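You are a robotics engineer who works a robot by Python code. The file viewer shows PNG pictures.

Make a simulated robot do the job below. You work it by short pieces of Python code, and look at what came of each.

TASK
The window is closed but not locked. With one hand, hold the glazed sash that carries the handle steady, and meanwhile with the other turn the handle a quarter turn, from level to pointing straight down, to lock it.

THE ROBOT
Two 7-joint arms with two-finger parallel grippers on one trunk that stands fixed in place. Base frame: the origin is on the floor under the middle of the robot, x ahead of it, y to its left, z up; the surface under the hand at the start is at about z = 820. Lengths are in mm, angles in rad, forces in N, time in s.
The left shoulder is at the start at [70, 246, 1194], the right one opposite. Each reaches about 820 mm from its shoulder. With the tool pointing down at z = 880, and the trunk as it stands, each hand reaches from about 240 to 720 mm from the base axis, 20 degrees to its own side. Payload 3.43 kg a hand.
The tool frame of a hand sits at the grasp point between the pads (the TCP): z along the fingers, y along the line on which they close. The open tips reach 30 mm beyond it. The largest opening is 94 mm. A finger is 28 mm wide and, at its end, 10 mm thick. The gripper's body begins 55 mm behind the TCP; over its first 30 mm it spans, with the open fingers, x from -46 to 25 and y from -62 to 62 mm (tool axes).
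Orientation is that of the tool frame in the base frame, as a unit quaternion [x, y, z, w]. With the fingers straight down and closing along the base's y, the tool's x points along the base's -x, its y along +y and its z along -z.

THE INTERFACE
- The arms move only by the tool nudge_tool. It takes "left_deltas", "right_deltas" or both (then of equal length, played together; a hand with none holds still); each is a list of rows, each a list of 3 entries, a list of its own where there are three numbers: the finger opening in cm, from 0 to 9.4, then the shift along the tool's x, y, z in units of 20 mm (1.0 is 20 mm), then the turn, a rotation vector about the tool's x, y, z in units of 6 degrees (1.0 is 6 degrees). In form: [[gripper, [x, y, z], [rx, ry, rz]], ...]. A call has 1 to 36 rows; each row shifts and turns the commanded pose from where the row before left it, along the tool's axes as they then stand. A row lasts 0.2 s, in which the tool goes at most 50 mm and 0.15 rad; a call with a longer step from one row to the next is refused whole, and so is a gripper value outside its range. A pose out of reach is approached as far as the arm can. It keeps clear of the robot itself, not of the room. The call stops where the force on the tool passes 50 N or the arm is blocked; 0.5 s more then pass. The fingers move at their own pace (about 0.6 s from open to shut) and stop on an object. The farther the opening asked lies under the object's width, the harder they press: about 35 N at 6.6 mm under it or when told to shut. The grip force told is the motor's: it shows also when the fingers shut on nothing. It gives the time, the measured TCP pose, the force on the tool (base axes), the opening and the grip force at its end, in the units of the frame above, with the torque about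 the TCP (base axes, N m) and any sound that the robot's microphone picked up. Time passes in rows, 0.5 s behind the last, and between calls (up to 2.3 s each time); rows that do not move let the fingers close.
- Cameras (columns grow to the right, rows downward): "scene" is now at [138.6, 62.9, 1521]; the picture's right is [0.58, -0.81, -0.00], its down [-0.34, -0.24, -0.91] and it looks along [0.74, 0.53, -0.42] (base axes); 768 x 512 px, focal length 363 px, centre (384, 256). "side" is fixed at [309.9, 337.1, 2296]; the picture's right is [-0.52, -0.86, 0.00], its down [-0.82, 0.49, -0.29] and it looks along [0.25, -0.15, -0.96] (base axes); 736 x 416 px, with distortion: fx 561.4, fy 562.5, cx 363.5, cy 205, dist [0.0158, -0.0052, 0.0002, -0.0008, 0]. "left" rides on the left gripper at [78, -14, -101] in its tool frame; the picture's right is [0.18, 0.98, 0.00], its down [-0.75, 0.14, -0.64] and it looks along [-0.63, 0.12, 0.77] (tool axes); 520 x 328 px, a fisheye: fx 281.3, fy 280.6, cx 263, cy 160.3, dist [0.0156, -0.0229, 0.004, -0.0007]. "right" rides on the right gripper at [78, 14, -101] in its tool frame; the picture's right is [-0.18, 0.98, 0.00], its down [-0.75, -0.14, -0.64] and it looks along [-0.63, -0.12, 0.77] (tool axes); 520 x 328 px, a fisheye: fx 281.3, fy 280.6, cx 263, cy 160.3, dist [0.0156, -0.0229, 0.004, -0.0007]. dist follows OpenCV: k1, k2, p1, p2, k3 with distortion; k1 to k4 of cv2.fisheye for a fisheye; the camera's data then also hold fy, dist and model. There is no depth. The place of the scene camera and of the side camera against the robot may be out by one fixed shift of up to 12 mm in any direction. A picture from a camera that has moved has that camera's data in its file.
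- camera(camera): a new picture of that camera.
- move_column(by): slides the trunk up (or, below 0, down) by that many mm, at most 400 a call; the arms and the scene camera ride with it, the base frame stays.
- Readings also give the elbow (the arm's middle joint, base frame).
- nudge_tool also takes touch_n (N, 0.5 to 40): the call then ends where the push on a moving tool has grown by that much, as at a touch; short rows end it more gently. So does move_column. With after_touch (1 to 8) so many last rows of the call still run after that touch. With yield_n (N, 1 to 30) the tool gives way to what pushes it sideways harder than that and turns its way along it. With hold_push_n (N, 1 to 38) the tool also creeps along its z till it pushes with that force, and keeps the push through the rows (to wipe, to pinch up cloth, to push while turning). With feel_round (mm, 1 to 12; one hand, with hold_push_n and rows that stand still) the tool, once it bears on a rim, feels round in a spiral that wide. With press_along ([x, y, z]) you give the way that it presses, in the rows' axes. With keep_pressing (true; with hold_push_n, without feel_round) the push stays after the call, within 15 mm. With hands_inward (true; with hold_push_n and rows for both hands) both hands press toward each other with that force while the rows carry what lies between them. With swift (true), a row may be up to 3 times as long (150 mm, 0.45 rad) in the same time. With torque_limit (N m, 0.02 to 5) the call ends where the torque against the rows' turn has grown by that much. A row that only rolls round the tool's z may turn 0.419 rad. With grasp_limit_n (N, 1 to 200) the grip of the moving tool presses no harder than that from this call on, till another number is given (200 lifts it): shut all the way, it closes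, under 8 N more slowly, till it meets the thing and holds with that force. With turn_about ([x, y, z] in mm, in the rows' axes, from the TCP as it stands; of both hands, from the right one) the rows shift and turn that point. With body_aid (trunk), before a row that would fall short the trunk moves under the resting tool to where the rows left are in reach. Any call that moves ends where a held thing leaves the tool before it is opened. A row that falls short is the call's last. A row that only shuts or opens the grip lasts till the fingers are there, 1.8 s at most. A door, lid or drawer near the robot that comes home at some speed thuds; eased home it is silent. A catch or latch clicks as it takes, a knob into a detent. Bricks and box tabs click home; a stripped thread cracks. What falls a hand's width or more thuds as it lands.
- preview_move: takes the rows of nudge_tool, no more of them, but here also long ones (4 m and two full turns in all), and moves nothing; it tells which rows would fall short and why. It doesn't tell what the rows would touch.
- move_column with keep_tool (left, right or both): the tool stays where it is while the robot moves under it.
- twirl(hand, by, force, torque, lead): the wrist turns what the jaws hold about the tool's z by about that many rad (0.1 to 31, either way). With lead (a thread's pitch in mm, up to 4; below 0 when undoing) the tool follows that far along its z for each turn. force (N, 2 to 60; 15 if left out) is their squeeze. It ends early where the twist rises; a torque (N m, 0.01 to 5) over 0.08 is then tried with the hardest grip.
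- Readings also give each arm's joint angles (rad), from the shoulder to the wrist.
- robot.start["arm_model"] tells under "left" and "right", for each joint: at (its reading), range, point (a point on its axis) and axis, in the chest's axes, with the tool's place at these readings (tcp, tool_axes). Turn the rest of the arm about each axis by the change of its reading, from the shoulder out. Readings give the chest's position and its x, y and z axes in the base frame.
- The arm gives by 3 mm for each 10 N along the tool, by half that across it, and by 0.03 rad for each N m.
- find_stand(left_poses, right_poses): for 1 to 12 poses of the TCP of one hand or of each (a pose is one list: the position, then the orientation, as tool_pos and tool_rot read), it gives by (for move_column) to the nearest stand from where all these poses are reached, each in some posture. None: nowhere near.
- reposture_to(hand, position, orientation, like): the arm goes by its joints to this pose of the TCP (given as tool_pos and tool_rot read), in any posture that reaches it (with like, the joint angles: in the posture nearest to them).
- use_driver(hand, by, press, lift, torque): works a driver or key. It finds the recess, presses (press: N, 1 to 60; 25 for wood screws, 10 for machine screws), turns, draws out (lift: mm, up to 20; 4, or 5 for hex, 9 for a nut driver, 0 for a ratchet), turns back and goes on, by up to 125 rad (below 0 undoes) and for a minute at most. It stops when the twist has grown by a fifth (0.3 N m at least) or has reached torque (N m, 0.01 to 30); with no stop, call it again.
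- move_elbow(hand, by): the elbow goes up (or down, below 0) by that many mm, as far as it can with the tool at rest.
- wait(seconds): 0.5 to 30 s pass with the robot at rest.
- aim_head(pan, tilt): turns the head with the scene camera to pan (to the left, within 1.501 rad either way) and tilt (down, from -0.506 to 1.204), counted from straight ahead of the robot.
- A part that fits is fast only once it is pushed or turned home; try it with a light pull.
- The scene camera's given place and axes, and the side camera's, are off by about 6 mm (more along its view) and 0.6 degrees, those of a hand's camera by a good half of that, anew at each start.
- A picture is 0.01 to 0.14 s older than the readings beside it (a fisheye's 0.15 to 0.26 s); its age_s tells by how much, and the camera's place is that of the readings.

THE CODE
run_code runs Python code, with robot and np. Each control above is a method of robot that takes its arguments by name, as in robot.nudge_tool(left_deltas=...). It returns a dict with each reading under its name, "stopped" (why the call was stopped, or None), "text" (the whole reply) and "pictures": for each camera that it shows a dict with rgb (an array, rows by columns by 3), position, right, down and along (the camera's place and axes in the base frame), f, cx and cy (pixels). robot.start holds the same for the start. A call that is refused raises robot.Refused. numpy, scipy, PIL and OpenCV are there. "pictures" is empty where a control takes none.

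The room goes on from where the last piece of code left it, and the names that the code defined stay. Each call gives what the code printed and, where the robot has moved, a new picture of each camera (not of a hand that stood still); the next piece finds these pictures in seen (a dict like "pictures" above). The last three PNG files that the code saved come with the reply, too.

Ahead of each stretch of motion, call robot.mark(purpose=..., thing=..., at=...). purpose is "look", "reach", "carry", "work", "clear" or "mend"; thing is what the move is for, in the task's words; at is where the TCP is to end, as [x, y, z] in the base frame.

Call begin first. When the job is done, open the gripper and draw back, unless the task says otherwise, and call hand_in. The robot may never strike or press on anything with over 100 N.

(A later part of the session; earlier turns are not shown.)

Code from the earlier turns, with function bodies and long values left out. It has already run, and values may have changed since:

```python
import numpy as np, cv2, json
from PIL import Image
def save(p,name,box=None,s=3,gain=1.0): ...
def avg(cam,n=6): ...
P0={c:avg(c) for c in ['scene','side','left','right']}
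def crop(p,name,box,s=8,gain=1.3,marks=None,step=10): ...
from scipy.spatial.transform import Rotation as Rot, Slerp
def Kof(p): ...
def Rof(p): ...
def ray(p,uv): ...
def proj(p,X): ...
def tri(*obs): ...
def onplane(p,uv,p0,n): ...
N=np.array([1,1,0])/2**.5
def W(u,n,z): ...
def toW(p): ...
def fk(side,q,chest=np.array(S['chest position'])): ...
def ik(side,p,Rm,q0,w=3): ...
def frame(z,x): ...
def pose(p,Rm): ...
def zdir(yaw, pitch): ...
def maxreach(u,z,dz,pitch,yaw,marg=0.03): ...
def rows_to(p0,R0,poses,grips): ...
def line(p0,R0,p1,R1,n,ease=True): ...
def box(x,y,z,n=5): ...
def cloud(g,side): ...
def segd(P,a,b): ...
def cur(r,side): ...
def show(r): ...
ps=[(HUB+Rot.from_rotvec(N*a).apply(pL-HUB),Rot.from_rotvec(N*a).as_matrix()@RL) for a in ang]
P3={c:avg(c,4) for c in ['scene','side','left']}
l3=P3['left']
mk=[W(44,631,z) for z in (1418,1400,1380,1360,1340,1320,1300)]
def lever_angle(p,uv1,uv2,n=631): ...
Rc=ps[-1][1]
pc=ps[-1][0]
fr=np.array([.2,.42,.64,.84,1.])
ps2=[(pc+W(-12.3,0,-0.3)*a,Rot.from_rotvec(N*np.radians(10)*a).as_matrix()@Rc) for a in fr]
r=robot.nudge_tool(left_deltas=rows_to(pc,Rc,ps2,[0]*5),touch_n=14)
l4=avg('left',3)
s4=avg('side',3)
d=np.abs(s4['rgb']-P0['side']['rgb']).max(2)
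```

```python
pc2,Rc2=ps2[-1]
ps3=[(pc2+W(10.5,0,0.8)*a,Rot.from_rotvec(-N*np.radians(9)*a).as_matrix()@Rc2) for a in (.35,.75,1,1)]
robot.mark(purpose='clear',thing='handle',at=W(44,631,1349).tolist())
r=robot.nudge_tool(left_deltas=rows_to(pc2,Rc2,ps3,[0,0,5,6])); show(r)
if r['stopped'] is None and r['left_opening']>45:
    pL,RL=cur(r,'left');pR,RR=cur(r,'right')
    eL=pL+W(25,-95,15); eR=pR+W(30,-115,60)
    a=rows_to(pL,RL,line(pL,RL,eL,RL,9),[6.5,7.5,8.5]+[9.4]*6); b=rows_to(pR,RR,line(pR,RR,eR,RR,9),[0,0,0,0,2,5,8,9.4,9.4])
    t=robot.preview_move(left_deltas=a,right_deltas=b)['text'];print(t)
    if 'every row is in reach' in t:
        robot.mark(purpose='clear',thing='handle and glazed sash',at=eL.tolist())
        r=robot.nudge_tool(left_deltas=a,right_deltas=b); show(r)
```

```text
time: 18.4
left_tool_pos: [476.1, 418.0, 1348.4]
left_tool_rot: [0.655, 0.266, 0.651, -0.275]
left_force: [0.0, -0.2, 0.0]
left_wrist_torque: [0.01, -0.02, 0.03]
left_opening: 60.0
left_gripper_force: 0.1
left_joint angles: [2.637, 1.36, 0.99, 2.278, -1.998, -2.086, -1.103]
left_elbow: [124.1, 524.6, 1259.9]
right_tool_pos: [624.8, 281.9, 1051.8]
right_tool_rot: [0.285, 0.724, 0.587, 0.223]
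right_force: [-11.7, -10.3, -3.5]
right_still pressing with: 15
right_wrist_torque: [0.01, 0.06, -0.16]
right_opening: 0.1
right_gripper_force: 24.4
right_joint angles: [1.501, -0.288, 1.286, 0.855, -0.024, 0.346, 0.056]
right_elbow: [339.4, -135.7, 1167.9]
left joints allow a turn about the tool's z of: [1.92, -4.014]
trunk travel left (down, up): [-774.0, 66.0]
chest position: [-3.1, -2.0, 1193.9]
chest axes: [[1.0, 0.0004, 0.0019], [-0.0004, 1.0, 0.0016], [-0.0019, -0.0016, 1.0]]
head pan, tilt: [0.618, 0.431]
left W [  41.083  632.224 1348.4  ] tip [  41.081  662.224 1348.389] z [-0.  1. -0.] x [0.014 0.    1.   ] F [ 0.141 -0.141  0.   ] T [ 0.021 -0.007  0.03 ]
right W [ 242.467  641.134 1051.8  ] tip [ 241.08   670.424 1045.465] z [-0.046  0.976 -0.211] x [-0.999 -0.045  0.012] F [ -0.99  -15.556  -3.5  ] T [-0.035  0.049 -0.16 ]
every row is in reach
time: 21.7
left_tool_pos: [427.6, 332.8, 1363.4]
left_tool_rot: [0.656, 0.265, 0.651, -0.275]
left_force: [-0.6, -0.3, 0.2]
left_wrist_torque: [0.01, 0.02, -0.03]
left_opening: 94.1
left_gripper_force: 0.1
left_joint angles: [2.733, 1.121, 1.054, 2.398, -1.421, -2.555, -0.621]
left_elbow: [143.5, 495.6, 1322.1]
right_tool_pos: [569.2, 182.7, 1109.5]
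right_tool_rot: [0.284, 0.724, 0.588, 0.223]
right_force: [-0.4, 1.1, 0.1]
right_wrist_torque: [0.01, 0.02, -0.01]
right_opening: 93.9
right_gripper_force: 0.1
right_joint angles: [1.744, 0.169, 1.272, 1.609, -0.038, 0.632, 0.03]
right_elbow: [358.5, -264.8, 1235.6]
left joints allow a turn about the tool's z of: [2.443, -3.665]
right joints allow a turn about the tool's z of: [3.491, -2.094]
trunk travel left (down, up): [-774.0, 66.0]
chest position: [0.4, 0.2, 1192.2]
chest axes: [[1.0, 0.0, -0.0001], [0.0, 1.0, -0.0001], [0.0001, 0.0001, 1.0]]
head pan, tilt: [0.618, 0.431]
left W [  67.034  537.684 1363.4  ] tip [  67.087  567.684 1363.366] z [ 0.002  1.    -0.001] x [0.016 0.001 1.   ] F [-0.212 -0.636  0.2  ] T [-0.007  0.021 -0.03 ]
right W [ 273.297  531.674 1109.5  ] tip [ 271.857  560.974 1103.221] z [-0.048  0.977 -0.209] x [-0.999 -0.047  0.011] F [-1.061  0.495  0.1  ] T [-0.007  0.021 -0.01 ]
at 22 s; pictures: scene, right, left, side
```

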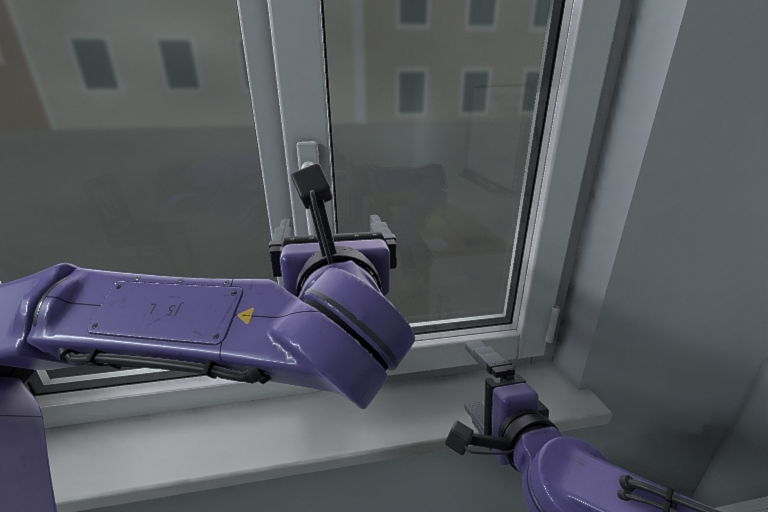

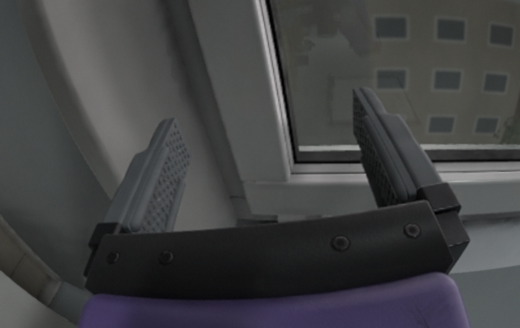

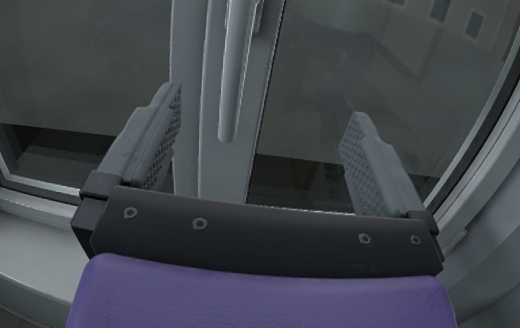

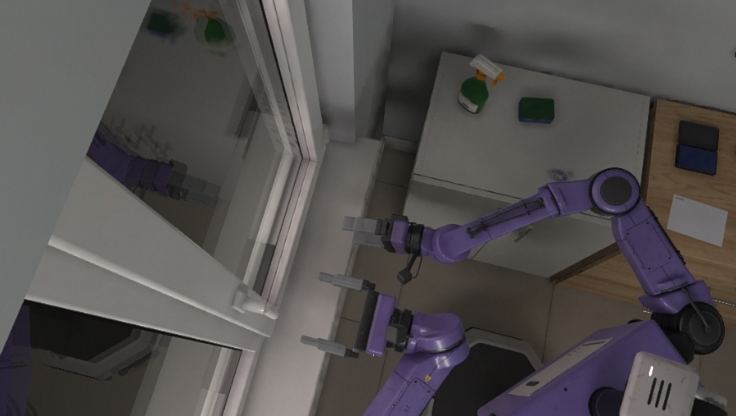

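```python
l5=avg('left',4)
mk=[W(45.5+d,631,z) for z in (1400,1380,1360,1340,1320,1300) for d in (0,)]
crop(l5,'a.png',(160,0,320,200),5,1.6,proj(l5,mk))
print(lever_angle(l5,(242,10),(227,132)))
```

```text
(array([  43.535,  631.   , 1407.461]), array([  44.68 ,  631.   , 1305.884]), np.float64(89.35418609286428))
at 22 s; pictures: a.png
```

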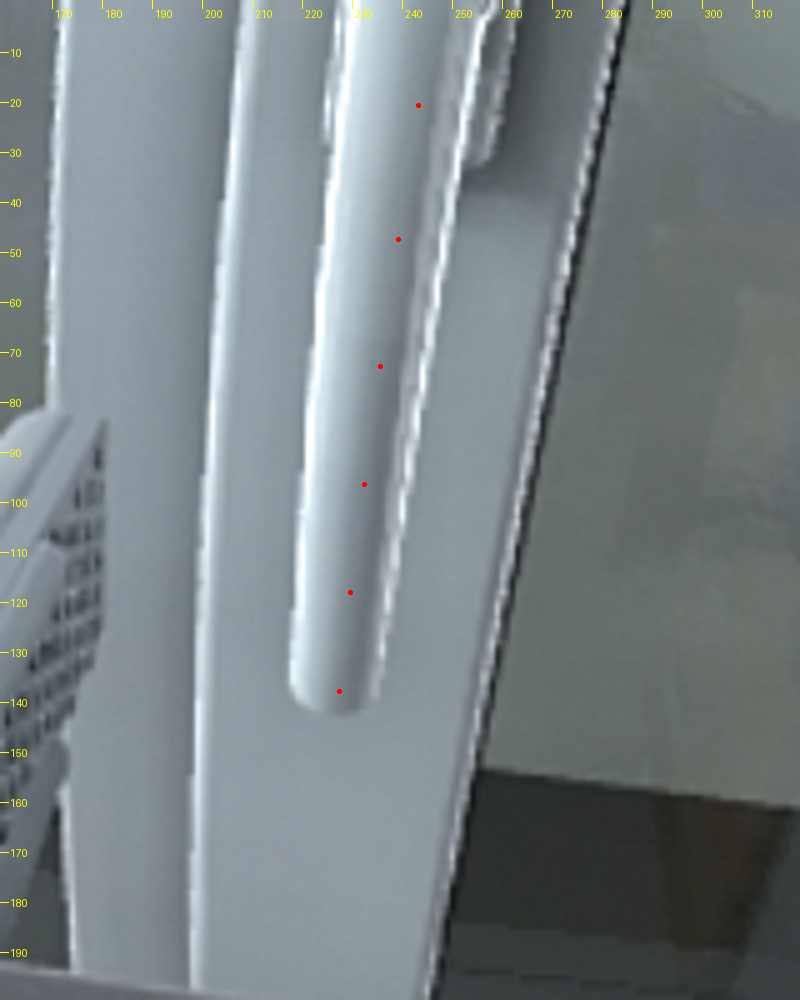

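Request:
hand_in()

```text
Handed in.
```

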